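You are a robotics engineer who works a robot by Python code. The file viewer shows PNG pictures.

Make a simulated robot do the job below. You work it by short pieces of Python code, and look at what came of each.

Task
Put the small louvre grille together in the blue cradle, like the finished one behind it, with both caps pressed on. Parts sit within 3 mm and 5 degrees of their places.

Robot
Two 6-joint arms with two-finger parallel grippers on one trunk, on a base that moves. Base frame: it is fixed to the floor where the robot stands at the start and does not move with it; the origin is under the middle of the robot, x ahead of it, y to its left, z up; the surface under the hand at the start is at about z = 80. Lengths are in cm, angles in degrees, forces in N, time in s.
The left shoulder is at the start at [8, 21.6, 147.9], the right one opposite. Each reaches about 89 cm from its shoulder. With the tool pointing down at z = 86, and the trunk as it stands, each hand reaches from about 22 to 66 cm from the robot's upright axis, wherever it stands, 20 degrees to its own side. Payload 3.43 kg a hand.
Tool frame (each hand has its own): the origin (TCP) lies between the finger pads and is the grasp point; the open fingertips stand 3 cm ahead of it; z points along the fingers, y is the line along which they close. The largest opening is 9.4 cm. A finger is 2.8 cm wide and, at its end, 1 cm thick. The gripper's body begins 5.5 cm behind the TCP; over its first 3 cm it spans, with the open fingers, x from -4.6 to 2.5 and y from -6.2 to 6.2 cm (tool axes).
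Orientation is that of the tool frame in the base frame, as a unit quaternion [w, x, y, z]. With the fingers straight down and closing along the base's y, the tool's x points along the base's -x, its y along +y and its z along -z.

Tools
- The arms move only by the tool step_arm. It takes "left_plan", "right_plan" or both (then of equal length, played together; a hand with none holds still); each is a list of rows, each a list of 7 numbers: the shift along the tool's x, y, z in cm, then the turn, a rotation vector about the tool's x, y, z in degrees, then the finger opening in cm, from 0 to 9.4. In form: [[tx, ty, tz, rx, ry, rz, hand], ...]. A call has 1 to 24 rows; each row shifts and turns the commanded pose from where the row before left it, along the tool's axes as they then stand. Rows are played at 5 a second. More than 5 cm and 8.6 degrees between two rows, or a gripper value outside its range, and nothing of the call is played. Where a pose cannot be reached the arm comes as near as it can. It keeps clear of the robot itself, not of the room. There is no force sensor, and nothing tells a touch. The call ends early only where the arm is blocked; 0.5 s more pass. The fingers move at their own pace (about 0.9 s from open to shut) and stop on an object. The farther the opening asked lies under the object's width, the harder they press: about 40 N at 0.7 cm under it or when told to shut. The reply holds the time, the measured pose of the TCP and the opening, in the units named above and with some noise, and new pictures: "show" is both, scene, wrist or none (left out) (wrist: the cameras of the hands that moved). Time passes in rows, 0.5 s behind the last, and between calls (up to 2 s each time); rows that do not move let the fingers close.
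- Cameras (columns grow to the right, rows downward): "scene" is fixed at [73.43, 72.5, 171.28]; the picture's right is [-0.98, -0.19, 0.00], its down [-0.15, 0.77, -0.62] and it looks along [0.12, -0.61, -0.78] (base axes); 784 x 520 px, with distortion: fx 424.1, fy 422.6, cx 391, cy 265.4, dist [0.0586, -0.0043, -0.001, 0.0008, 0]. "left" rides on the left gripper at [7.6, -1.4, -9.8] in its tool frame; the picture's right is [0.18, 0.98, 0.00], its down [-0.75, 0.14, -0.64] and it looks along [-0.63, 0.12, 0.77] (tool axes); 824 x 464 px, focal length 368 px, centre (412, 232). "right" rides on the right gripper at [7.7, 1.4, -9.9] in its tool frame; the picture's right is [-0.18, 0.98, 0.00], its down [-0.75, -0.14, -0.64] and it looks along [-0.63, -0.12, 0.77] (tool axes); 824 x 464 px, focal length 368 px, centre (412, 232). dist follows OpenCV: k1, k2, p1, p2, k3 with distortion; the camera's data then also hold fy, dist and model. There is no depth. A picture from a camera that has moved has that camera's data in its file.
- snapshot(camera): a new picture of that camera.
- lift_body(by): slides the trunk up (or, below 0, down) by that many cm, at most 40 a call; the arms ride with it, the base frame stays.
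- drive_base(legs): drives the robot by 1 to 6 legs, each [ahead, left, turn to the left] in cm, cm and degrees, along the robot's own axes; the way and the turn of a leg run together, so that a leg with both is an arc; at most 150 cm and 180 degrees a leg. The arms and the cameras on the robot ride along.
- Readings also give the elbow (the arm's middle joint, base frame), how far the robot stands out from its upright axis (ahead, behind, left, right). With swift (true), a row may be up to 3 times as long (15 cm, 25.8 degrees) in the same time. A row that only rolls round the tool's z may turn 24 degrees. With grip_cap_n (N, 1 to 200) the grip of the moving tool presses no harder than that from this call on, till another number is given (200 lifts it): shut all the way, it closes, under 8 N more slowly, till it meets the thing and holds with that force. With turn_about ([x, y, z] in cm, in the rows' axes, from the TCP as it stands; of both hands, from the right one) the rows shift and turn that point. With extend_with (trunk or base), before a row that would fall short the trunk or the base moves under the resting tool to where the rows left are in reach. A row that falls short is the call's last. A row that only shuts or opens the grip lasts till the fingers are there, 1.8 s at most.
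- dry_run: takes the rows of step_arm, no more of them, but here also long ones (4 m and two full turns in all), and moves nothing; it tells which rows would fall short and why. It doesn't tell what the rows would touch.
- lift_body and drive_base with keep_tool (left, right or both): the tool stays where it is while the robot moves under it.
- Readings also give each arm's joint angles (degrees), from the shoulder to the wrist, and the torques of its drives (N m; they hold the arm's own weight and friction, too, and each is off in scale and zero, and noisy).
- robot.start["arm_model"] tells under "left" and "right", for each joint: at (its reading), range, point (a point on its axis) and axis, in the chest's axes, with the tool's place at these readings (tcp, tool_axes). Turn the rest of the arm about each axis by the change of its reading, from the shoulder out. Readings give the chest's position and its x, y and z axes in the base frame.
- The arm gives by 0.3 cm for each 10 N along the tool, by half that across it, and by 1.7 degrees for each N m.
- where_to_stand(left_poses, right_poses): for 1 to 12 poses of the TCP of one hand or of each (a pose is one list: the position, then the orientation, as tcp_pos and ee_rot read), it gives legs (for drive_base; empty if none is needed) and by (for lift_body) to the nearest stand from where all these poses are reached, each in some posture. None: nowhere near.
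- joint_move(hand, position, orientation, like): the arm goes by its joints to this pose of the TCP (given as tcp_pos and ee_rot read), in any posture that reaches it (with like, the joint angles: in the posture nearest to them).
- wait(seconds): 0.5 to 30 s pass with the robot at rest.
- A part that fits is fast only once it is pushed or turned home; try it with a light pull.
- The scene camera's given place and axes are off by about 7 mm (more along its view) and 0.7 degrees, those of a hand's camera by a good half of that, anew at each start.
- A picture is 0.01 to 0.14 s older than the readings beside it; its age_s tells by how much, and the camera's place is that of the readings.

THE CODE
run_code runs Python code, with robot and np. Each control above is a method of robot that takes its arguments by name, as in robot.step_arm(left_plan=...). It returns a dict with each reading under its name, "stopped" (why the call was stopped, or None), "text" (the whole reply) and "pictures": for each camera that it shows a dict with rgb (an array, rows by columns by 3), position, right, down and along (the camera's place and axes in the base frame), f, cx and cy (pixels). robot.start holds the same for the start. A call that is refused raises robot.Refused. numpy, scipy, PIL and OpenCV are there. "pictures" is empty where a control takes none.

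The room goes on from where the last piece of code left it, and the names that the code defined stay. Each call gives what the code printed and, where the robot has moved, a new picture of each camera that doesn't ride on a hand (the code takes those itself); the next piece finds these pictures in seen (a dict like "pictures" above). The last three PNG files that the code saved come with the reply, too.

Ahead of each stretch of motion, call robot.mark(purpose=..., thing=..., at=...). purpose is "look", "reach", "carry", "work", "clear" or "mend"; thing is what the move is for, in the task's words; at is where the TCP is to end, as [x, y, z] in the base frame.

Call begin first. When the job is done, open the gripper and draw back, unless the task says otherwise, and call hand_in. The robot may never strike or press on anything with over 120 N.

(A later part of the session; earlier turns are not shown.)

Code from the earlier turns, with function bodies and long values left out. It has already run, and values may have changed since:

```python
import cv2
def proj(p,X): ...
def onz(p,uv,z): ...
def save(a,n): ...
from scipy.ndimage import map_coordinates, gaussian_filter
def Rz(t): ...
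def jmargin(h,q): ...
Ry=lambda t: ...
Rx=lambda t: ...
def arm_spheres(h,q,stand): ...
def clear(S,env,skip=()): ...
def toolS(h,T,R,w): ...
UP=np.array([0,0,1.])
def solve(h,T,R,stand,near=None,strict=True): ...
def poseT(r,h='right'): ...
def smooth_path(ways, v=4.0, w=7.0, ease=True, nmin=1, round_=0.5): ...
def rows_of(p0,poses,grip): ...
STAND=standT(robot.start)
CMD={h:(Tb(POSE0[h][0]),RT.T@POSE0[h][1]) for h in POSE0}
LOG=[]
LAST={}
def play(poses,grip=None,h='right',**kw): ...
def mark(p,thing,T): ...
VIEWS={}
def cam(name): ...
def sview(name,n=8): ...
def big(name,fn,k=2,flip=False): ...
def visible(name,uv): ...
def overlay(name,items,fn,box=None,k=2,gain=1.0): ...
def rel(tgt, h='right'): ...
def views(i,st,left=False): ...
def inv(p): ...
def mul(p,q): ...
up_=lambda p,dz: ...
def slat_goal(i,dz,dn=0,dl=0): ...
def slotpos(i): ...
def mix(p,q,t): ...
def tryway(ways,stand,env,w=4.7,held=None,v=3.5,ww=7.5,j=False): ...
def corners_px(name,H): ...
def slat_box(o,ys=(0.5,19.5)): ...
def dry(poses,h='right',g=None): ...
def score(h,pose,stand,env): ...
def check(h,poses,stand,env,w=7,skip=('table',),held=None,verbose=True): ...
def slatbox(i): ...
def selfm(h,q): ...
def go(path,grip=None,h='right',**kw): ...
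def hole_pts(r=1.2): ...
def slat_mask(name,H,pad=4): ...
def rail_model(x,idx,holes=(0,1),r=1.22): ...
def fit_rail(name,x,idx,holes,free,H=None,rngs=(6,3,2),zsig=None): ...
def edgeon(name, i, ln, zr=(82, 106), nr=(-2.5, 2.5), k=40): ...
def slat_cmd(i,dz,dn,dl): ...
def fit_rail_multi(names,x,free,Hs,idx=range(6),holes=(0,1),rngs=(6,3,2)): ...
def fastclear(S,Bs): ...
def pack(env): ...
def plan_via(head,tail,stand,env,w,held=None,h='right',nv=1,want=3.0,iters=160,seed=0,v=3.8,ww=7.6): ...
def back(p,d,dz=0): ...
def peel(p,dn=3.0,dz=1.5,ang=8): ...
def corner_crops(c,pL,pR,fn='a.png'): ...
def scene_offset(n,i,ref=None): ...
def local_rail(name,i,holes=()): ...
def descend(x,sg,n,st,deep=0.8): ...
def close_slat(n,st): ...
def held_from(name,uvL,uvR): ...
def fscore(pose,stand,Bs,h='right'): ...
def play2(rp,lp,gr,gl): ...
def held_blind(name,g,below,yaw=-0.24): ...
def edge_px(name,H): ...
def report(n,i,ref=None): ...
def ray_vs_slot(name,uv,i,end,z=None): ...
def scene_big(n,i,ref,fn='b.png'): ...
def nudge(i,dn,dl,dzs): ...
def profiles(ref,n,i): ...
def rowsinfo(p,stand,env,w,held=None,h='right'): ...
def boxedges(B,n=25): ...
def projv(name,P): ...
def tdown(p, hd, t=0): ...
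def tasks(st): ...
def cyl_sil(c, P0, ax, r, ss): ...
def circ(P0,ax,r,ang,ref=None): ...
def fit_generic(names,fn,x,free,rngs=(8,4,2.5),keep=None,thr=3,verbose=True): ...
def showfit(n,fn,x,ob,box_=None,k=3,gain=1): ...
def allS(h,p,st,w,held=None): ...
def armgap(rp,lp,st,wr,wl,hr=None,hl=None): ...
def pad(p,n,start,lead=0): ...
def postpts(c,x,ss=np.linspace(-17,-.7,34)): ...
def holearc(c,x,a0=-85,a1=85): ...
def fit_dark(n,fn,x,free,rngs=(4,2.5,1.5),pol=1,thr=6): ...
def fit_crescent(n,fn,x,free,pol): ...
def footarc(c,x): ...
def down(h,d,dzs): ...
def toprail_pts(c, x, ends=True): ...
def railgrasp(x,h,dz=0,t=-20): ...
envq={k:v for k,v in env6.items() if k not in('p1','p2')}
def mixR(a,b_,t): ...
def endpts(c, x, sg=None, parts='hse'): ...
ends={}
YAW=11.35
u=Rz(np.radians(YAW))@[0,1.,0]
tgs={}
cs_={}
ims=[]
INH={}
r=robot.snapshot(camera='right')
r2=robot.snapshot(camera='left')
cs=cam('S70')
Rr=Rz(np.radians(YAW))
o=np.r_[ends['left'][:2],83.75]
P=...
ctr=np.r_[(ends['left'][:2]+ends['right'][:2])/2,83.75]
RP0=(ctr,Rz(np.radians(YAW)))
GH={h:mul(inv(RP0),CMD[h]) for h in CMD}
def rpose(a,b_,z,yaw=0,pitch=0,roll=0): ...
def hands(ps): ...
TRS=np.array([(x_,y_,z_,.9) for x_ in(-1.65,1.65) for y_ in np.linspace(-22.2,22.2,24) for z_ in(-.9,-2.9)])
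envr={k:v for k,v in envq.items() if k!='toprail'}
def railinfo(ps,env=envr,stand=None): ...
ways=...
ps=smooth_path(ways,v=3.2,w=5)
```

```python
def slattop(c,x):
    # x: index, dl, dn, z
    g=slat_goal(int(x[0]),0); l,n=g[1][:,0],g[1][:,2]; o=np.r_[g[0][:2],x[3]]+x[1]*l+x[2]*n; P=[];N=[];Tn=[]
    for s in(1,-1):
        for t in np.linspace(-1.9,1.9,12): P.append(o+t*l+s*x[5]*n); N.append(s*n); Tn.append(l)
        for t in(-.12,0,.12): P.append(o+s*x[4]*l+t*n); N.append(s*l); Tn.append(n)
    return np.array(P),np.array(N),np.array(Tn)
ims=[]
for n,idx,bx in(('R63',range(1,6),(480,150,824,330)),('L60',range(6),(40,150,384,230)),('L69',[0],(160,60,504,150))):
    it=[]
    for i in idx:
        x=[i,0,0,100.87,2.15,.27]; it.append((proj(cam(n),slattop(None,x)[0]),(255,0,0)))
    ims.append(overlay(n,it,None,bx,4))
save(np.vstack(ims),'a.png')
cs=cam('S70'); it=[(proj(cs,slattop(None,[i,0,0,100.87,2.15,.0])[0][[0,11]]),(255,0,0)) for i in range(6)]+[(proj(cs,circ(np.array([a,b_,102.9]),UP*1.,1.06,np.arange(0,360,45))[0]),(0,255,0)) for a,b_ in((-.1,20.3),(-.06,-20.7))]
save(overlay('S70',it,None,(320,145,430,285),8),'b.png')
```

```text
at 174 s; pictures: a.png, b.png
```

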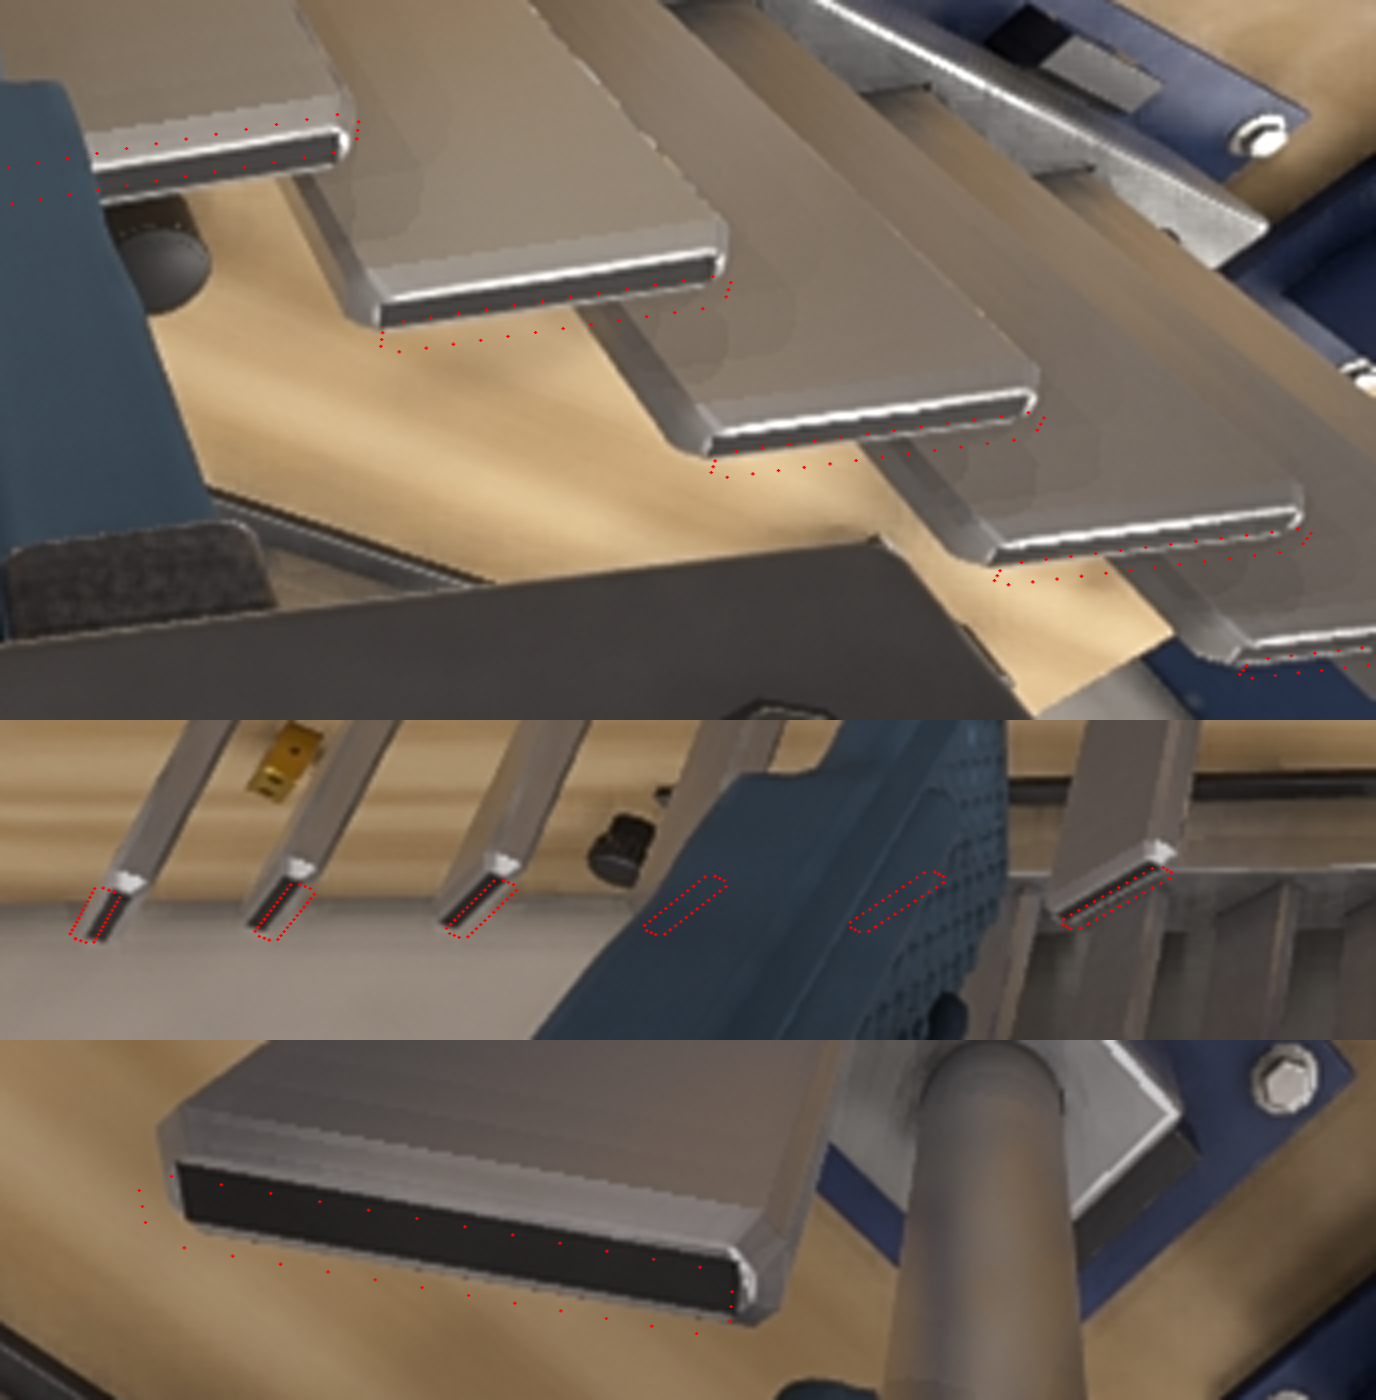

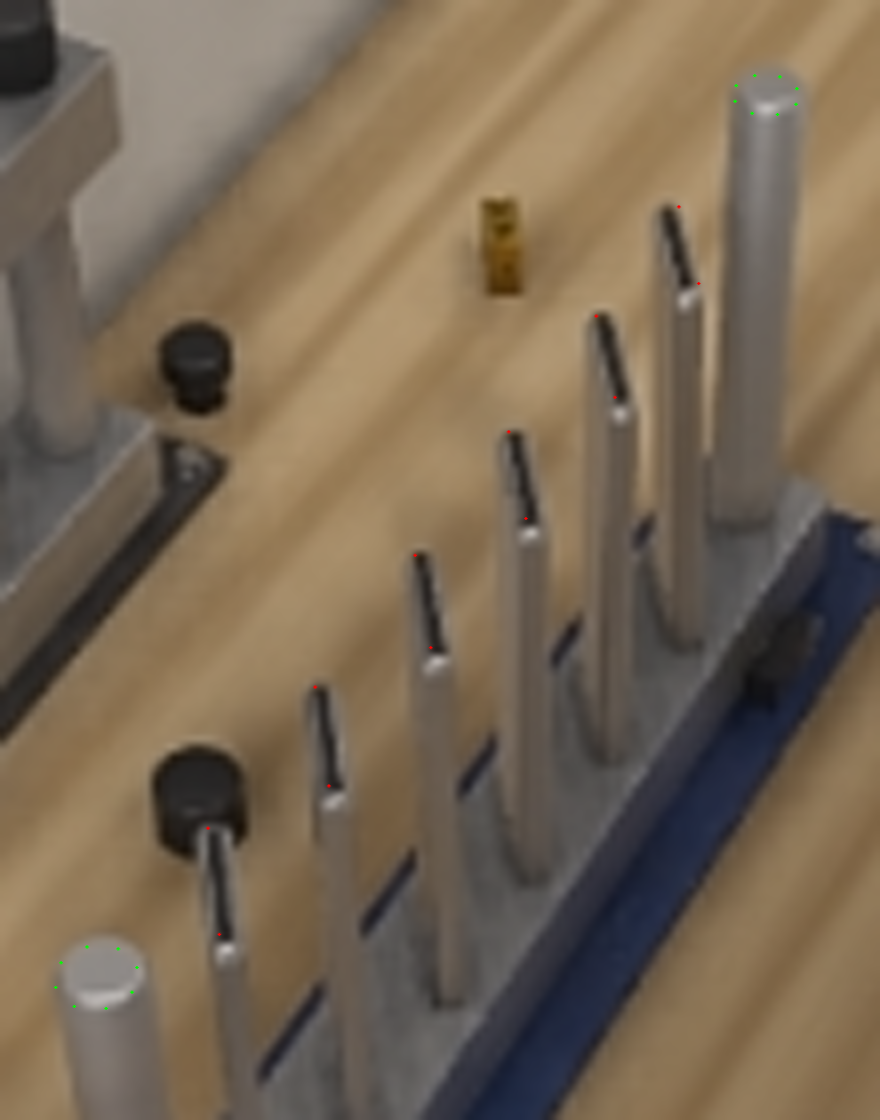

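```python
def topoff(n,i,z=100.87):
    c=cam(n); g=slat_goal(i,0); l,nv=g[1][:,0],g[1][:,2]; o=np.r_[g[0][:2],z]; ts=np.linspace(-1.3,1.3,15); ds=np.arange(-1.2,1.201,.04)
    P=o+ts[:,None,None]*l+ds[None,:,None]*nv; uv=proj(c,P.reshape(-1,3)); I=map_coordinates(c['rgb'].astype(float).mean(-1),[uv[:,1],uv[:,0]],order=3).reshape(len(ts),-1).mean(0)
    k=np.argmin(I); w=np.clip((I[k]+.5*(np.median(I)-I[k]))-I,0,None); w[np.abs(ds-ds[k])>.45]=0
    return round(float((w*ds).sum()/w.sum()),2)
for n in('S53','S56ref','S58','S59','S63','S65','S67','S70','S71'):
    if n in VIEWS: print(n,[topoff(n,i) for i in range(6)])
for n in('R63','R64','R65','R66','L60','R59'): print(n,[topoff(n,i) if visible(n,proj(cam(n),np.r_[slat_goal(i,0)[0][:2],100.87][None]))[0] else None for i in range(6)])
cs=cam('S70'); 
for nm,ab in(('left',(-.1,20.3)),('right',(-.06,-20.7))):
    x,ob=fit_generic(['S70'],postpts,[*ab,102.9,1.245,0,0,.18],[0,1,4],(3,2,1.5))
save(np.hstack([overlay(n,[],None,(385,160,425,230),12) for n in('S58','S59','S70')]),'a.png')
```

```text
S53 [0.13, 0.14, 0.15, 0.16, 0.18, 0.54]
S56ref [0.13, 0.14, 0.16, 0.16, 0.18, 0.53]
S58 [0.13, 0.14, 0.15, 0.15, 0.18, -0.27]
S59 [0.13, 0.14, 0.15, 0.15, 0.18, -0.39]
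S63 [1.02, 0.14, 0.16, 0.16, 0.18, -0.4]
S65 [0.13, 0.14, 0.16, 0.16, 0.18, -0.39]
S67 [0.13, -1.18, -1.07, 0.98, 0.18, -0.39]
S70 [0.13, 0.14, 0.15, 0.15, 0.18, -0.39]
S71 [0.13, 0.14, 0.15, 0.15, 0.18, -0.39]
R63 [None, None, 0.45, 0.4, 0.4, -0.2]
R64 [None, None, -0.18, 0.37, 0.35, -0.27]
R65 [None, None, None, -1.11, None, 0.08]
R66 [None, None, None, -1.13, None, None]
L60 [0.34, None, None, 0.29, 0.31, -0.27]
R59 [None, None, 0.57, 0.45, 0.38, -0.31]
['S70'] [-0.136, 20.095, 102.9, 1.245, -0.084, 0.0, 0.18] 84 0.19
['S70'] [-0.015, -20.975, 102.9, 1.245, -0.084, 0.0, 0.18] 85 0.23
at 174 s; pictures: a.png
```

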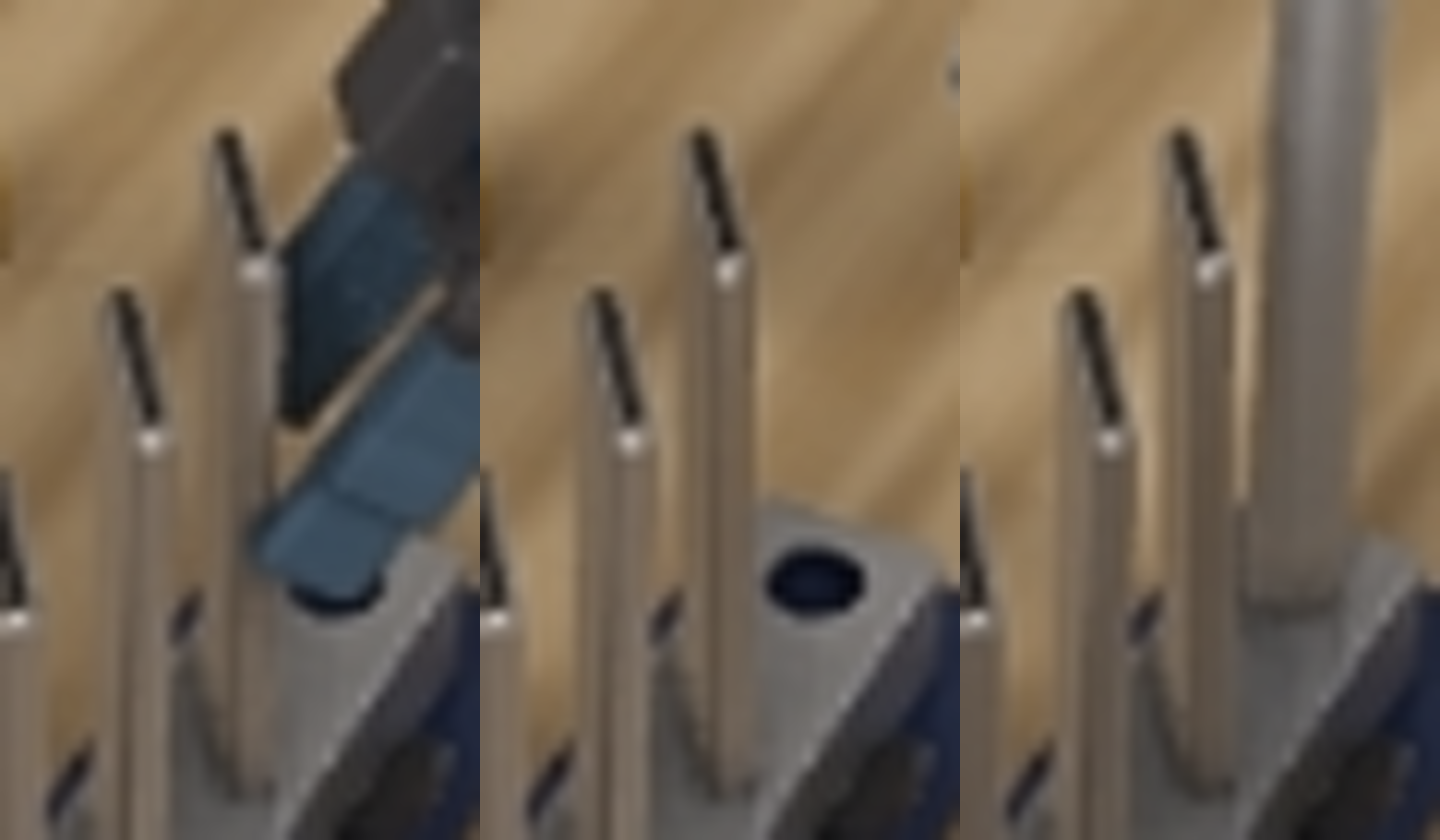

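```python
gR=CMD['right']; envn=dict(envq)
envn['s5']=(envq['s5'][0]+[.3,.2,0],envq['s5'][1],envq['s5'][2])
nd=tdown((-0.3+.35,-15.9-.15,102.6-.3),90,-20)
ways=[up_(gR,1.2),up_(gR,5),(np.array([-15,-1,98.5]),mix(gR,nd,.4)[1]),(np.array([-7,-11.5,106]),mix(gR,nd,.8)[1]),(nd[0]+[-1.2,.3,4.4],nd[1]),up_(nd,2.2),nd]
pn=smooth_path(ways,v=4,w=7,round_=.4); rowsinfo(pn,STAND,envn,7.0); print(armgap(pn,[CMD['left']]*len(pn),STAND,7,5.4).min(),dry(pn,'right',7))
```

```text
0 [-23.7   2.2  85.7] tilt 20 (12.6, 'sign') (0.7, 'toprail')  jm 29 sm 2.8 [-27, -1, 81, -19, -86, -71]
1 [-23.1   2.   88.6] tilt 20 (12.8, 'sign') (1.9, 'toprail')  jm 24 sm 3.0 [-27, -1, 86, -19, -91, -73]
2 [-20.8   1.1  91.7] tilt 20 (11.9, 'sign') (2.3, 'sign')  jm 19 sm 2.6 [-24, 1, 90, -19, -96, -76]
3 [-18.3   0.2  94.6] tilt 20 (11.1, 'sign') (1.3, 'sign')  jm 16 sm 2.1 [-21, 4, 91, -20, -99, -79]
4 [-15.8  -0.8  97.5] tilt 20 (10.5, 'sign') (2.5, 'sign')  jm 12 sm 1.7 [-18, 7, 92, -20, -103, -82]
5 [-13.6  -2.9  99.8] tilt 20 (9.8, 'sign') (4.1, 'sign')  jm 10 sm 1.8 [-14, 10, 93, -20, -105, -86]
6 [-11.5  -5.7 101.8] tilt 20 (9.1, 'sign') (2.4, 'sign')  jm 8 sm 2.7 [-10, 13, 92, -21, -107, -90]
7 [ -9.4  -8.4 103.8] tilt 20 (8.7, 'sign') (3.2, 's4')  jm 7 sm 4.8 [-6, 17, 91, -21, -108, -93]
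8 [ -7.1 -11.1 105.6] tilt 20 (8.7, 'sign') (2.7, 's5')  jm 7 sm 7.1 [-2, 21, 89, -21, -108, -96]
9 [ -4.2 -13.5 106.3] tilt 20 (8.8, 'sign') (2.3, 's5')  jm 9 sm 10.0 [0, 26, 82, -21, -106, -97]
10 [ -1.3 -15.5 106. ] tilt 20 (8.9, 'sign') (2.2, 's5')  jm 13 sm 12.7 [3, 31, 73, -20, -102, -97]
11 [ -0.1 -16.  103.6] tilt 20 (8.4, 'sign') (1.5, 's5')  jm 18 sm 13.6 [3, 33, 65, -20, -97, -95]
12 [  0.  -16.  102.3] tilt 20 (8.0, 'sign') (1.6, 's5')  jm 21 sm 13.8 [3, 33, 62, -20, -94, -94]
12.0 every row is in reach
at 174 s; pictures: scene
```

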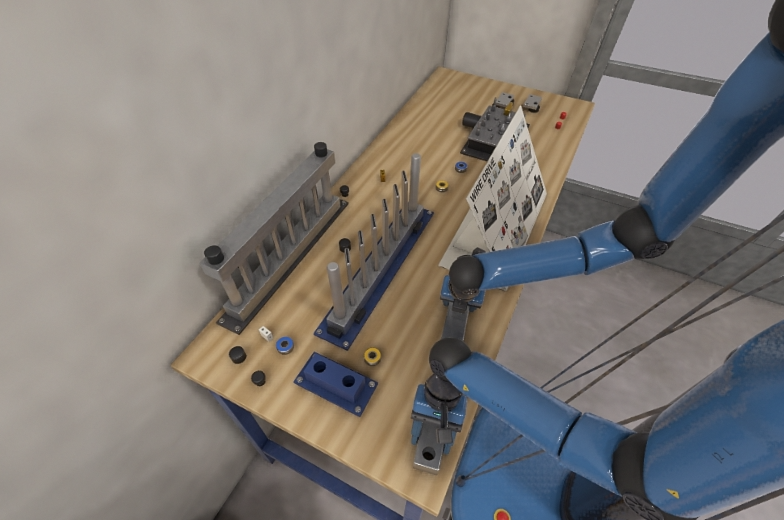

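```python
ways=[up_(gR,1.2),(gR[0]+[0,.4,5],gR[1]),(np.array([-14.5,1.8,98.]),mix(gR,nd,.4)[1]),(np.array([-6.5,-10.5,106]),mix(gR,nd,.8)[1]),(nd[0]+[-1.2,.3,4.4],nd[1]),up_(nd,2.2),nd]
pn=smooth_path(ways,v=4,w=7,round_=.4); print([clear(toolS('right',*q,7.),envn) for q in pn]); ok=check('right',pn,STAND,envn,7)
mark('mend','leaning sixth slat',nd[0])
play([gR],7.0); r=go(pn,7.0)
views(72,6); c=cam('R72')
print([topoff('R72',i) for i in(4,5)])
it=[(proj(c,slattop(None,[i,0,d,100.87,2.12,.24])[0]),(255,0,0)) for i,d in((5,-.5),(4,.05),(3,.05))]
save(overlay('R72',it,None,None,2),'a.png')
```

```text
[(0.6, 'toprail'), (1.6, 'toprail'), (3.4, 'sign'), (3.1, 'sign'), (3.9, 'sign'), (5.1, 'sign'), (5.1, 'sign'), (3.6, 's4'), (2.0, 's4'), (2.6, 's4'), (2.4, 's5'), (2.2, 's5'), (1.5, 's5'), (1.6, 's5')]
right 14 rows; arm (8.0, 'sign', 13) tool (0.6, 'toprail', 0) held (99, '') joints 6.9 self 0.9 dq 8 q [  3.  33.  62. -20. -94. -94.]
t 174.3 at [-24.04   2.54  83.59] err [-0.3   0.32  0.41] rot [ 0.42 -0.01  0.22] grip 7.04 chest z 150.57
t 177.5 at [ -0.28 -15.79 102.68] err [-0.33  0.26  0.38] rot [0.37 0.02 0.38] grip 7.04 chest z 150.56
[-1.03, -0.3]
at 178 s; pictures: scene, a.png
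```

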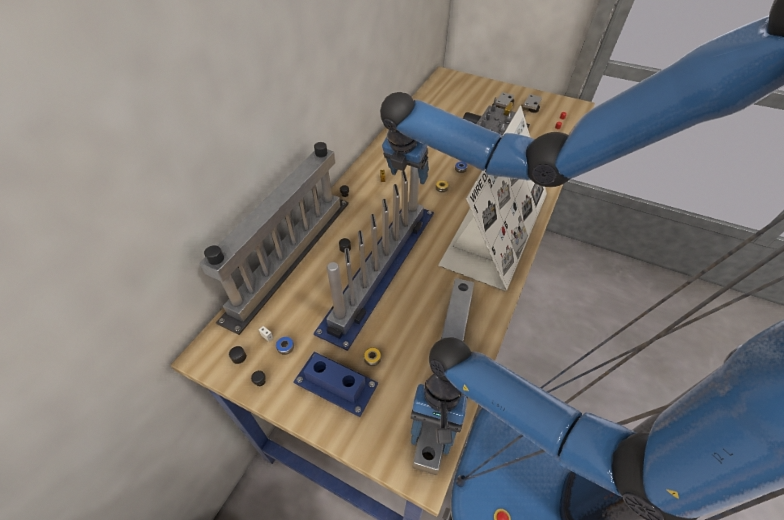

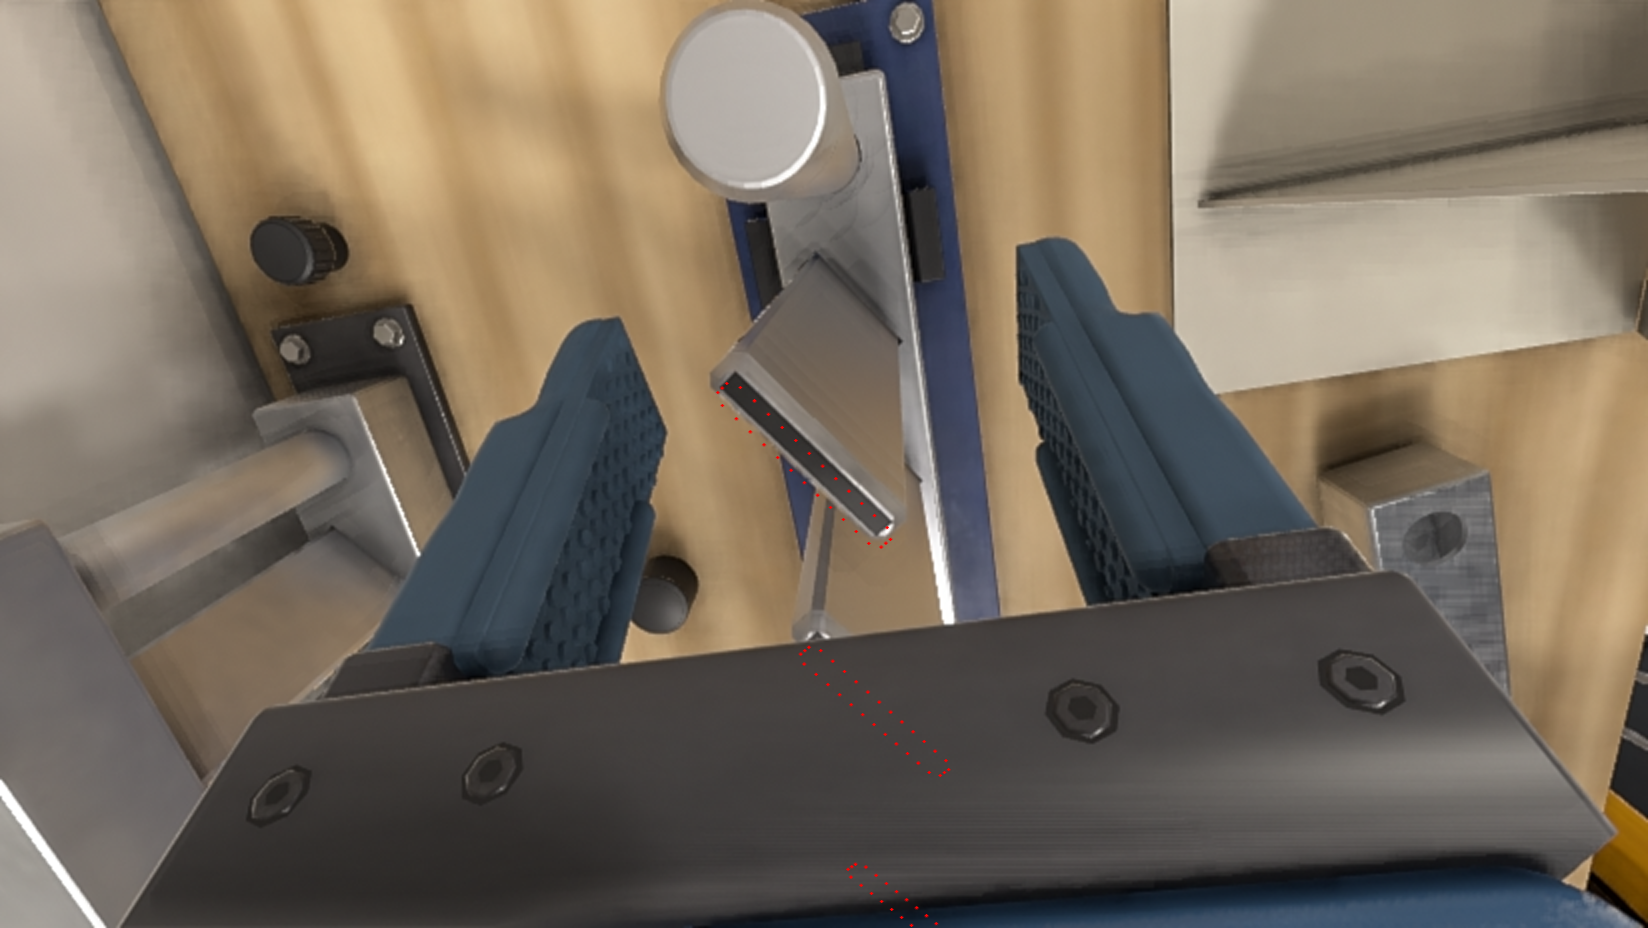

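```python
xs5,ob5=fit_dark('R72',slattop,[5,0,-.3,100.87,2.1,.2],[1,2,4,5],(4,2.5,1.5),pol=1,thr=8)
def posttop(c,x): return circ(np.array(x[:3]),UP*1.,x[3],np.arange(0,360,10))
xpt,obp=fit_dark('R72',posttop,[-.06,-20.75,102.9,1.06],[0,1,3],(8,4,2),pol=-1,thr=5)
g=slat_goal(5,0); l,nv=g[1][:,0],g[1][:,2]; o=np.r_[g[0][:2],100.2]+xs5[1]*l+(xs5[2]+.02)*nv
cor=[o+s*2.35*l+t*.465*nv for s in(1,-1) for t in(1,-1)]; T,R=VIEWS['R72']['T'],VIEWS['R72']['R']
print([(R.T@(p-T)).round(2) for p in cor], LAST['r']['right_grip_width']/2)
print('top relative to post, nominal', (o[:2]-xpt[:2]).round(2), 'n-offset', ((o[:2]-xpt[:2])-np.array([0,20.5-14.915]))@nv[:2], 'l', ((o[:2]-xpt[:2])-np.array([0,20.5-14.915]))@l[:2])
sview('S72b'); print([topoff('S72',i) for i in range(6)])
save(np.hstack([showfit('R72',slattop,xs5,ob5,(340,160,470,290),6),showfit('R72',posttop,xpt,obp,(315,0,445,130),6)]),'a.png')
```

```text
R72 [5.0, -117.246, -155.842, 100.87, 119.406, 0.201] 0 nan
R72 [-0.064, -20.735, 102.9, 1.055] 36 0.16
[array([-173.76,  -62.49,  -59.35]), array([-174.26,  -63.25,  -59.52]), array([-177.4 ,  -59.81,  -60.64]), array([-177.9 ,  -60.58,  -60.82])] 3.52
top relative to post, nominal [ 60.09 191.14] n-offset -155.8587707178581 l -117.26301113998719
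[0.13, 0.14, 0.16, 0.16, 0.19, -0.39]
at 178 s; pictures: a.png
```

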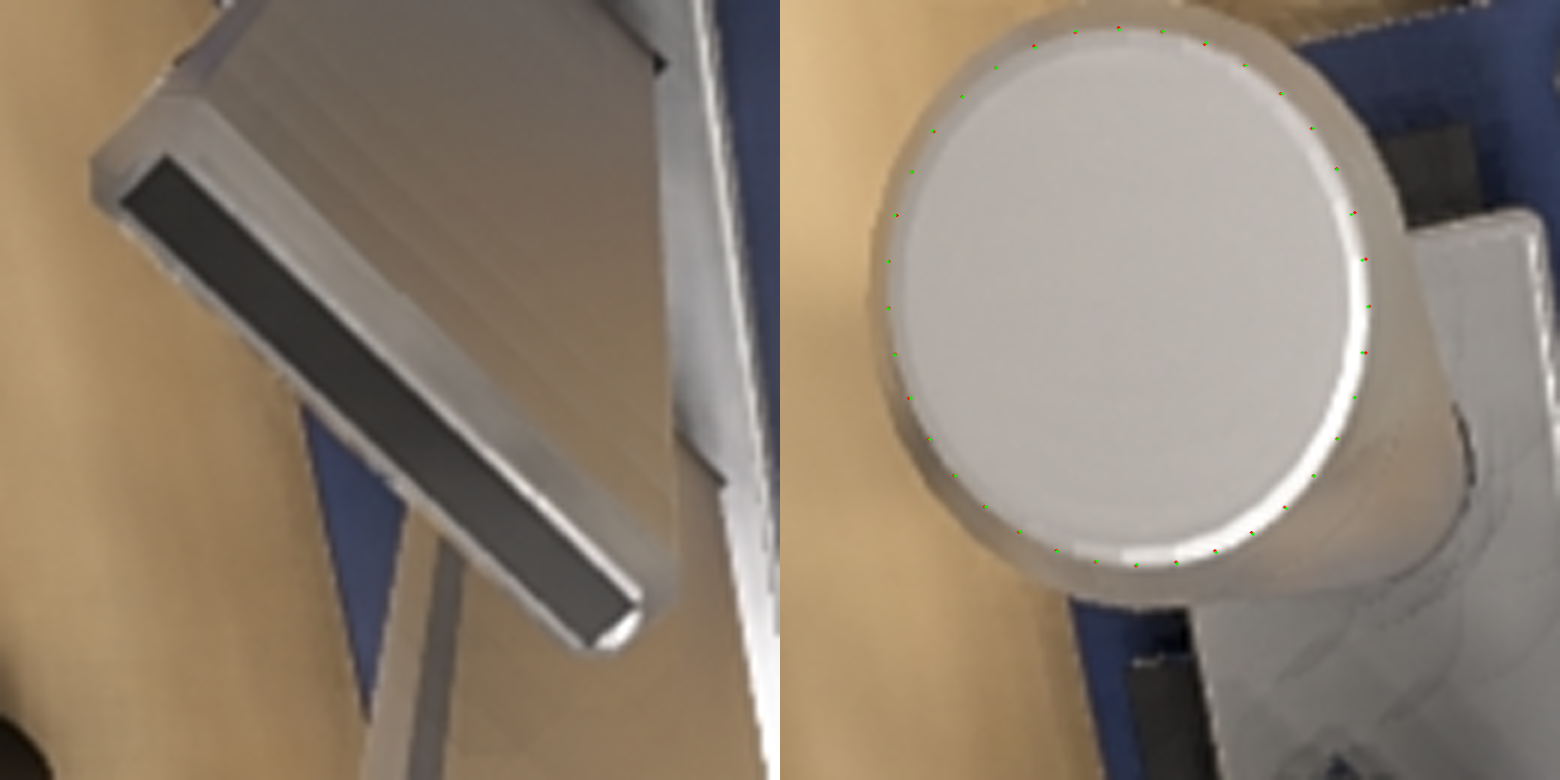

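```python
c=cam('R72'); f6=lambda x,y:np.array([340+(x+.5)/6-.5,160+(y+.5)/6-.5])
Cn=np.array([onz(c,f6(*p),100.87) for p in((165,155),(120,202),(640,604),(592,648))]); o=Cn.mean(0); print(Cn.round(2),o)
print('size',np.linalg.norm(Cn[0]-Cn[1]),np.linalg.norm(Cn[0]-Cn[2]))
cor=[o+[0,0,-.7]+s*2.35*l+t*.465*nv for s in(1,-1) for t in(1,-1)]
print([(R.T@(p-T)).round(2) for p in cor], [R.T@(onz(c,f6(*p),100.35)-T) for p in((91,163),(92,193))])
d=(o[:2]-xpt[:2])-np.array([0,20.5-14.915]); print('n-offset',d@nv[:2],'l',d@l[:2])
```

```text
[[  1.29 -16.81 100.87]
 [  1.62 -16.58 100.87]
 [ -1.06 -13.52 100.87]
 [ -0.72 -13.26 100.87]] [  0.28 -15.04 100.87]
size 0.4038250585169539 4.04592008638447
[array([ 0.53, -1.52,  2.85]), array([ 0.03, -2.29,  2.67]), array([-3.11,  1.15,  1.56]), array([-3.61,  0.39,  1.38])] [array([ 0.12, -2.14,  2.51]), array([-0.06, -2.18,  2.45])]
n-offset -0.3460505815401843 l 0.11354192270266383
at 178 s; pictures: none, as the robot has not moved
```

```python
T0,R0=CMD['right']; mark('mend','leaning sixth slat',T+[-1.65,0,0])
r=go([(T0+[-x_,0,0],R0) for x_ in(.7,1.2,1.45,1.6,1.66)])
views(73,6); print([topoff('S73',i) for i in range(6)],topoff('R73',5))
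c=cam('R73'); xpt2,_=fit_dark('R73',posttop,[*xpt[:3],1.06],[0,1,3],(8,4,2),pol=-1,thr=5); big('R73','a.png',2)
```

```text
t 178.9 at [ -1.9  -15.78 102.76] err [-0.29  0.27  0.46] rot [ 0.4  -0.14  0.41] grip 7.04 chest z 150.56
[0.13, 0.13, 0.16, 0.17, 0.19, 0.13] 0.29
R73 [-0.071, -20.845, 102.9, 1.068] 36 0.2
at 179 s; pictures: scene, a.png
```

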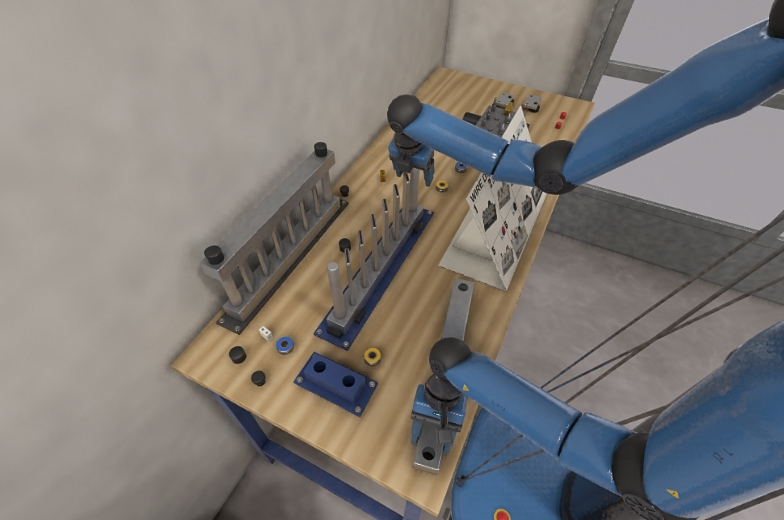

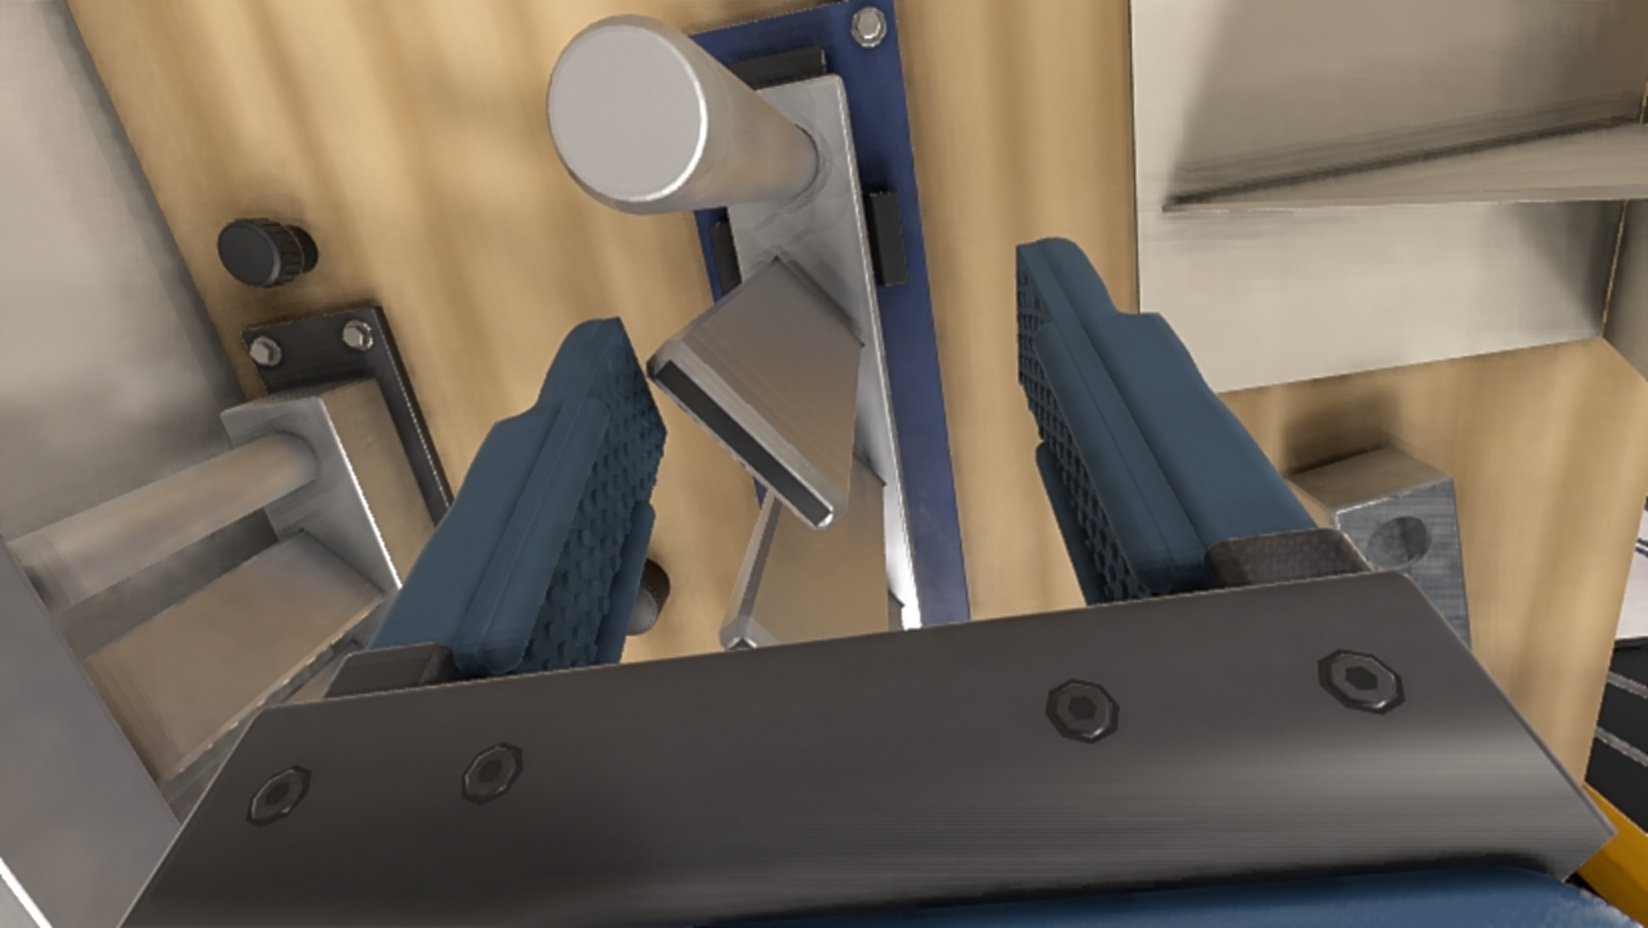

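```python
c0=CMD['right']; envn=dict(envq)
ways=[(c0[0]+[.7,0,1.2],c0[1]),(c0[0]+[.6,.3,4.2],c0[1]),(np.array([-6.5,-10.5,106]),mix(gR,nd,.8)[1]),(np.array([-14.5,1.8,98.]),mix(gR,nd,.4)[1]),(gR[0]+[0,.4,5.5],gR[1]),up_(gR,2.5),gR]
pb=[(c0[0]+[.5,0,.2],c0[1]),ways[0]]+smooth_path(ways,v=4,w=7,round_=.35); print([clear(toolS('right',*q,7.),envn) for q in pb]); ok=check('right',pb,STAND,envn,7)
mark('reach','top rail',tgs['right'][0]); r=go(pb,7.0)
views(74,6,left=True); print([topoff('S74',i) for i in range(6)])
x,ob=fit_generic(['R74'],lambda c,x:endpts(c,x,parts='h'),INH['right'],[0,1,5],(8,4,2)); T,R=poseT(r); print(R.T@(x[:3]-T))
v=VIEWS['R71']; print(v['R'].T@(INH['right'][:3]-v['T']))
```

```text
[(0.9, 's5'), (1.1, 's5'), (1.5, 's5'), (2.6, 's5'), (2.3, 's5'), (2.3, 's4'), (2.7, 's4'), (4.1, 'sign'), (5.7, 's3'), (4.7, 'sign'), (3.4, 'sign'), (3.2, 'sign'), (3.6, 'toprail'), (1.0, 'toprail'), (0.7, 'toprail'), (0.1, 'table')]
right 16 rows; arm (7.7, 'sign', 0) tool (0.7, 'toprail', 14) held (99, '') joints 6.6 self 0.8 dq 7 q [-27.   1.  74. -19. -81. -69.]
t 182.6 at [-24.1    2.44  83.5 ] err [-0.37  0.22  0.32] rot [ 0.16 -0.03 -0.03] grip 7.04 chest z 150.56
[0.13, 0.14, 0.15, 0.15, 0.18, 0.15]
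['R74'] [-23.336, -1.323, 83.75, 11.35, 4.869, 1.278, -1.0, 0.0, 0.0] 34 0.18
[ 3.7  -0.02  1.07]
[ 3.77 -0.01  1.03]
at 183 s; pictures: scene
```

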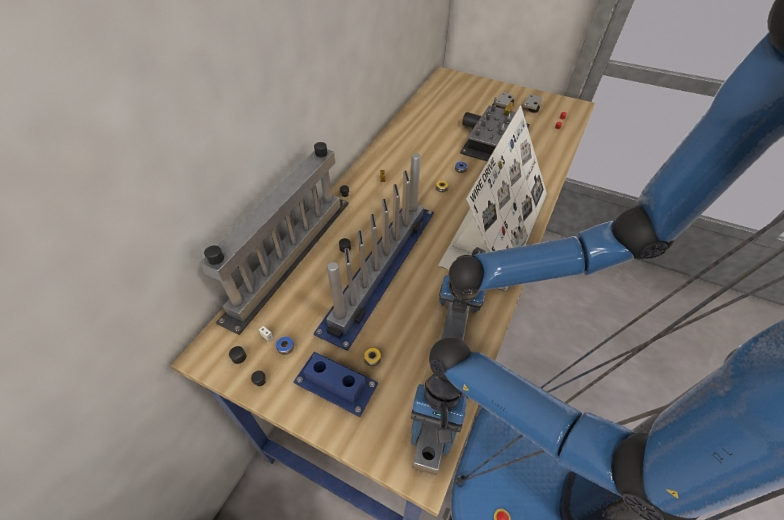

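```python
r=play([CMD['right']],3.6); GH={h:mul(inv(RP0),CMD[h]) for h in CMD}
views(75,6,left=True)
ps=[up_(RP0,.5),up_(RP0,1.6),rpose(ctr[0]+.4,ctr[1]+.2,86.6,11.0)]; rp,lp=hands(ps)
mark('carry','top rail',mul(rpose(-.1,-.2,101,0),GH['right'])[0]); r=play2(rp,lp,3.6,3.6); print(r['right_joint torques'], r['left_joint torques'])
views(76,6,left=True)
HT={}
for h,a_,b_ in(('right','R75','R76'),('left','L75','L76')):
    x,ob=fit_generic([a_],lambda c,x:endpts(c,x,parts='h'),INH[h],[0,1,5],(8,4,2),verbose=False); v=VIEWS[a_]; HT[h]=v['R'].T@(x[:3]-v['T']); print(h,HT[h],x[5])
    v=VIEWS[b_]; x0=x.copy(); x0[:3]=v['T']+v['R']@HT[h]; x,ob=fit_generic([b_],lambda c,x:endpts(c,x,parts='h'),x0,[0,1,5],(5,3,2),verbose=False); print(v['R'].T@(x[:3]-v['T']),x[5])
save(np.hstack([overlay(n,[],None,(280,0,560,330),3) for n in('R76','L76')]),'a.png')
```

```text
t 183.3 at [-24.1    2.45  83.48] err [-0.36  0.23  0.3 ] rot [ 0.16 -0.03 -0.03] grip 5.48 chest z 150.56
t 184.4 at [-23.66   2.64  86.32] err [-0.23  0.24  0.29] rot [0.23 0.03 0.15] grip 5.48 | at [-30.06  35.34  86.35] err [-0.25 -0.04  0.28] rot [ 0.27 -0.06 -0.04] grip 5.43
[0.76, 6.03, -0.29, 4.33, -0.76, -0.57, -0.35] [0.88, 4.71, 0.65, 7.67, -0.65, 0.0, 0.05]
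right [ 3.73 -0.03  1.06] 1.285589544215505
[ 3.73 -0.02  1.05] 1.2866189650927444
left [3.6  0.05 1.15] 1.2843411249068313
[3.61 0.03 1.16] 1.2710704049354447
at 184 s; pictures: scene, a.png
```

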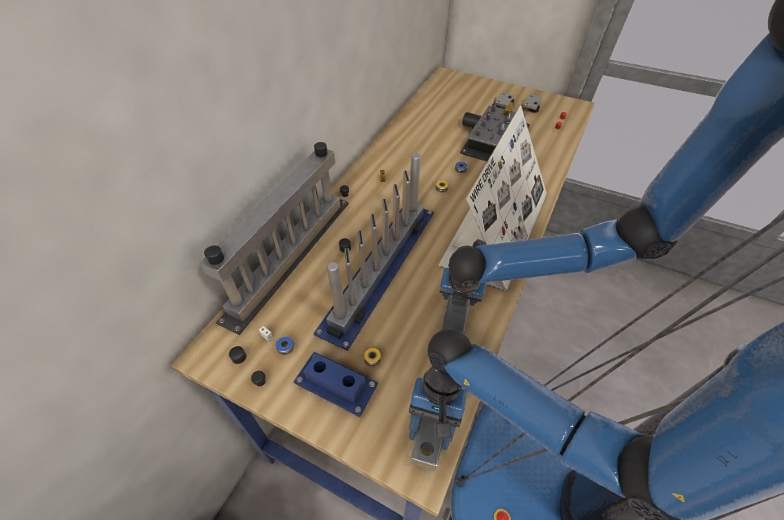

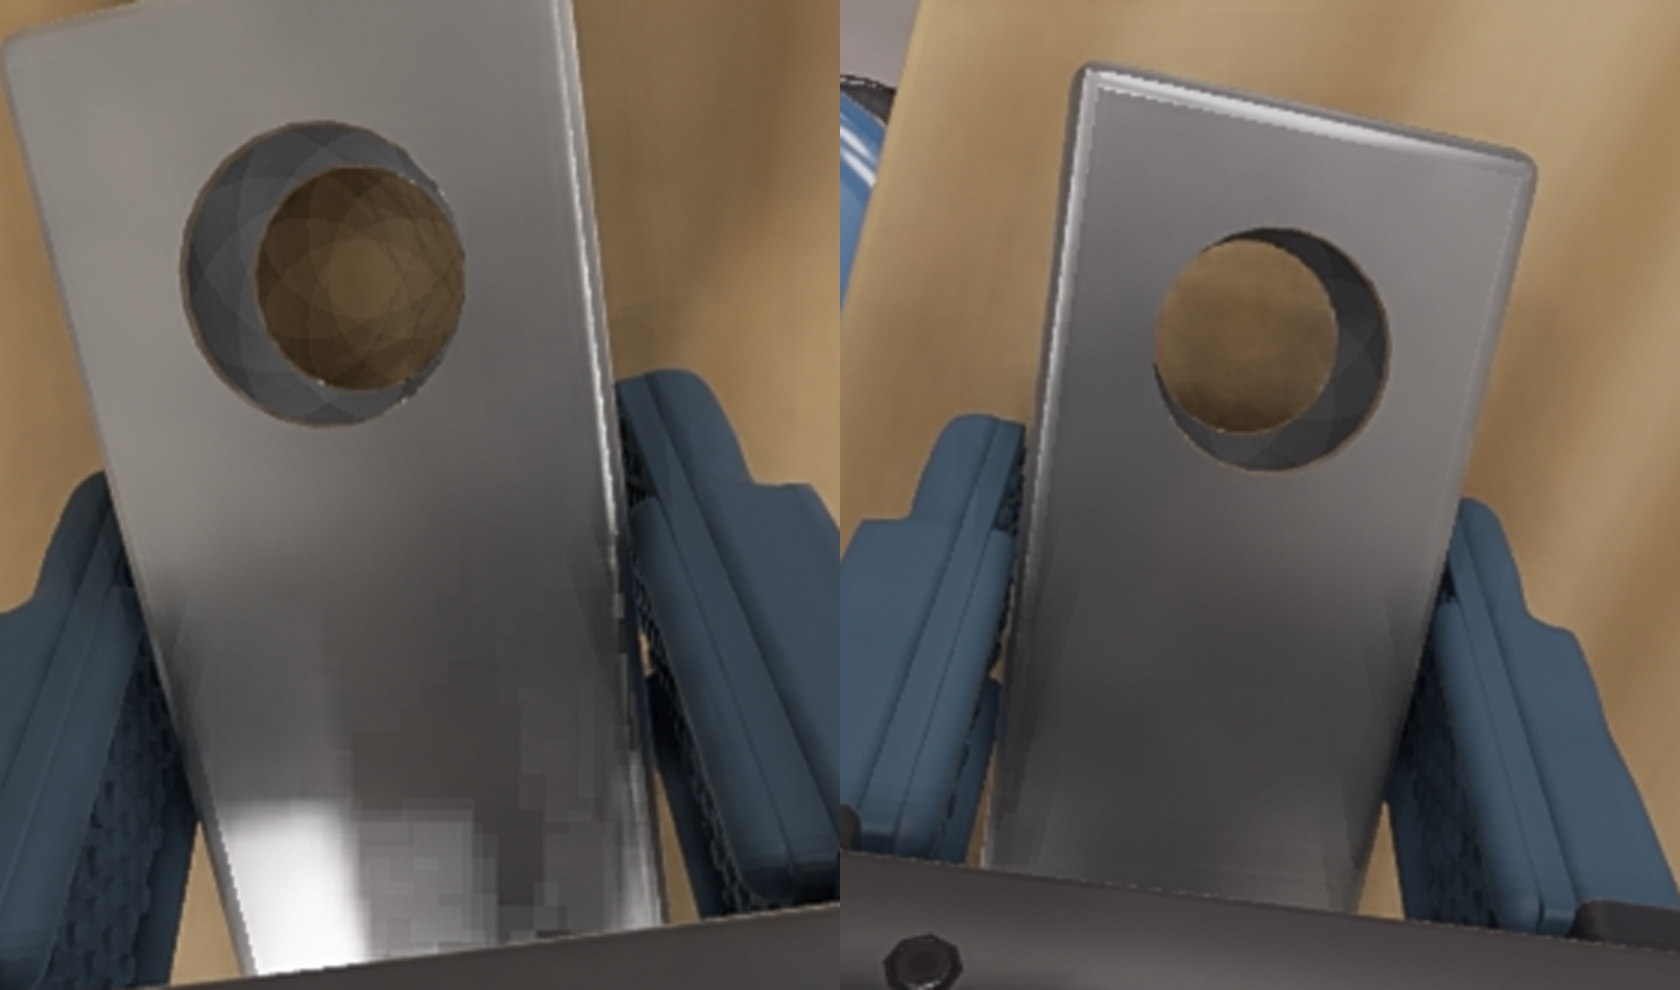

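```python
RPc=ps[-1]; HOV=rpose(-.1,-.25,107.55,0.1)
ways=[RPc,rpose(-13,19.5,97.3,4),rpose(-9.2,9,103.6,1),rpose(-7.3,1.2,107.6,.1),rpose(-4.2,-.25,108.3,.1),rpose(-1.2,-.25,108.1,.1),HOV]
ps2=smooth_path(ways,v=3.2,w=5,round_=.4); railinfo(ps2); rp,lp=hands(ps2)
print(robot.dry_run(right_plan=rows_of(CMD['right'],rp,3.6),left_plan=rows_of(CMD['left'],lp,3.6))['text'][:200])
```

```text
0 [-26.1  19.   87.2] rail (3.5, 'table') gap 12 | (12.5, 'sign') (3.3, 'sign') jm 27 sm 2.5 J4 81 | (13.4, 'fence') (3.6, 'table') jm 25 sm 4.9 J4 91
1 [-24.1  19.1  88.7] rail (5.0, 'table') gap 12 | (12.1, 'sign') (3.3, 'sign') jm 25 sm 2.0 J4 82 | (14.5, 'fence') (5.1, 'table') jm 22 sm 4.4 J4 91
2 [-21.7  19.2  90.6] rail (6.9, 'table') gap 12 | (11.7, 'sign') (3.4, 'sign') jm 22 sm 1.5 J4 82 | (14.9, 'fence') (7.0, 'table') jm 20 sm 3.9 J4 91
3 [-19.2  19.3  92.5] rail (7.9, 'sign') gap 12 | (11.3, 'sign') (3.5, 'sign') jm 20 sm 0.9 J4 82 | (14.9, 'fence') (7.3, 'stand') jm 18 sm 3.4 J4 91
4 [-16.8  19.3  94.4] rail (7.9, 'stand') gap 12 | (11.1, 'sign') (3.9, 'sign') jm 17 sm 0.8 J4 81 | (14.9, 'fence') (7.5, 'stand') jm 16 sm 3.0 J4 89
5 [-14.4  19.4  96.2] rail (8.3, 's3') gap 12 | (11.1, 'sign') (5.2, 'sign') jm 15 sm 2.7 J4 80 | (14.9, 'fence') (9.1, 'stand') jm 14 sm 2.6 J4 88
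6 [-12.6  18.3  98. ] rail (7.0, 's3') gap 12 | (10.6, 'sign') (5.4, 's2') jm 13 sm 3.9 J4 80 | (14.9, 'fence') (10.8, 'stand') jm 13 sm 2.0 J4 86
7 [-11.7  15.9  99.5] rail (6.3, 's4') gap 12 | (9.6, 'sign') (4.5, 's3') jm 12 sm 4.2 J4 83 | (14.9, 'fence') (9.3, 'pl') jm 10 sm 3.3 J4 85
8 [-10.8  13.3 101. ] rail (5.7, 's4') gap 12 | (8.9, 'sign') (4.0, 's3') jm 10 sm 4.6 J4 85 | (14.9, 'fence') (7.5, 'pl') jm 8 sm 4.7 J4 84
9 [ -9.9  10.8 102.5] rail (5.0, 's4') gap 12 | (8.5, 'sign') (3.6, 's4') jm 9 sm 5.1 J4 87 | (14.9, 'fence') (6.1, 'pl') jm 7 sm 6.2 J4 82
10 [ -9.    8.2 104. ] rail (4.4, 's5') gap 12 | (8.4, 'sign') (3.2, 's4') jm 8 sm 5.8 J4 88 | (14.9, 'fence') (4.2, 'pl') jm 5 sm 7.7 J4 80
11 [ -8.4   5.6 105.4] rail (4.2, 's5') gap 12 | (8.5, 'sign') (3.0, 's5') jm 7 sm 6.4 J4 89 | (14.9, 'fence') (3.1, 'pl') jm 4 sm 8.9 J4 77
12 [ -7.7   2.9 106.7] rail (3.7, 'pr') gap 12 | (8.7, 'sign') (3.1, 's5') jm 6 sm 7.2 J4 89 | (14.9, 'fence') (2.5, 'pl') jm 3 sm 10.2 J4 74
13 [ -6.2   0.8 107.8] rail (2.8, 'pr') gap 12 | (9.1, 'sign') (2.6, 'pr') jm 6 sm 8.7 J4 87 | (14.9, 'fence') (2.1, 'pl') jm 4 sm 11.9 J4 68
14 [ -3.4  -0.2 108.2] rail (1.4, 'pr') gap 12 | (9.2, 'sign') (2.2, 'pr') jm 9 sm 11.2 J4 80 | (14.9, 'fence') (2.2, 'pl') jm 8 sm 14.4 J4 58
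15 [ -1.1  -0.2 107.9] rail (1.1, 'pl') gap 12 | (9.4, 'sign') (2.1, 'pr') jm 12 sm 13.3 J4 73 | (14.9, 'fence') (2.3, 'pl') jm 13 sm 16.5 J4 48
16 [ -0.1  -0.2 107.6] rail (0.8, 'pl') gap 12 | (9.6, 'sign') (2.1, 'pr') jm 14 sm 14.1 J4 70 | (14.9, 'fence') (2.2, 'pl') jm 16 sm 17.5 J4 42
every row is in reach
at 184 s; pictures: scene
```

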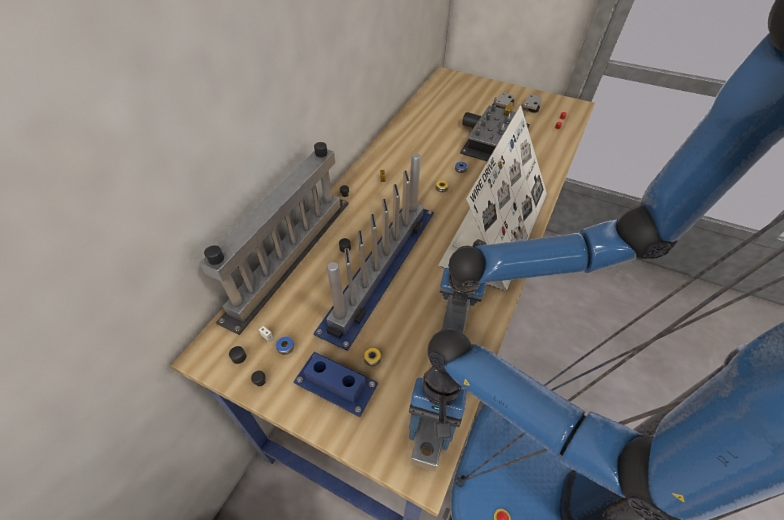

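```python
r=play2(rp,lp,3.6,3.6); RPc=HOV; print(r['right_joint torques'], r['left_joint torques'], r['stopped'])
views(77,6,left=True); print([topoff('S77',i) for i in range(6)])
save(np.hstack([overlay('R77',[],None,(325,25,455,155),6),overlay('L77',[],None,(360,50,490,180),6)]),'a.png')
save(np.hstack([overlay(n,[],None,None,1) for n in('R77','L77')]),'b.png')
```

```text
t 188.5 at [ -0.1  -16.94 107.4 ] err [-0.29  0.22  0.42] rot [ 0.24 -0.1   0.08] grip 5.48 | at [ -0.23  16.35 107.24] err [-0.39 -0.09  0.22] rot [0.65 0.29 0.02] grip 5.43
[1.38, 17.42, -1.18, 4.35, -0.2, -0.21, -0.42] [-0.02, 21.84, 0.94, 8.15, -0.3, 0.12, 0.04] None
[0.04, 0.03, -1.05, 0.54, -1.03, 1.06]
at 188 s; pictures: scene, a.png, b.png
```

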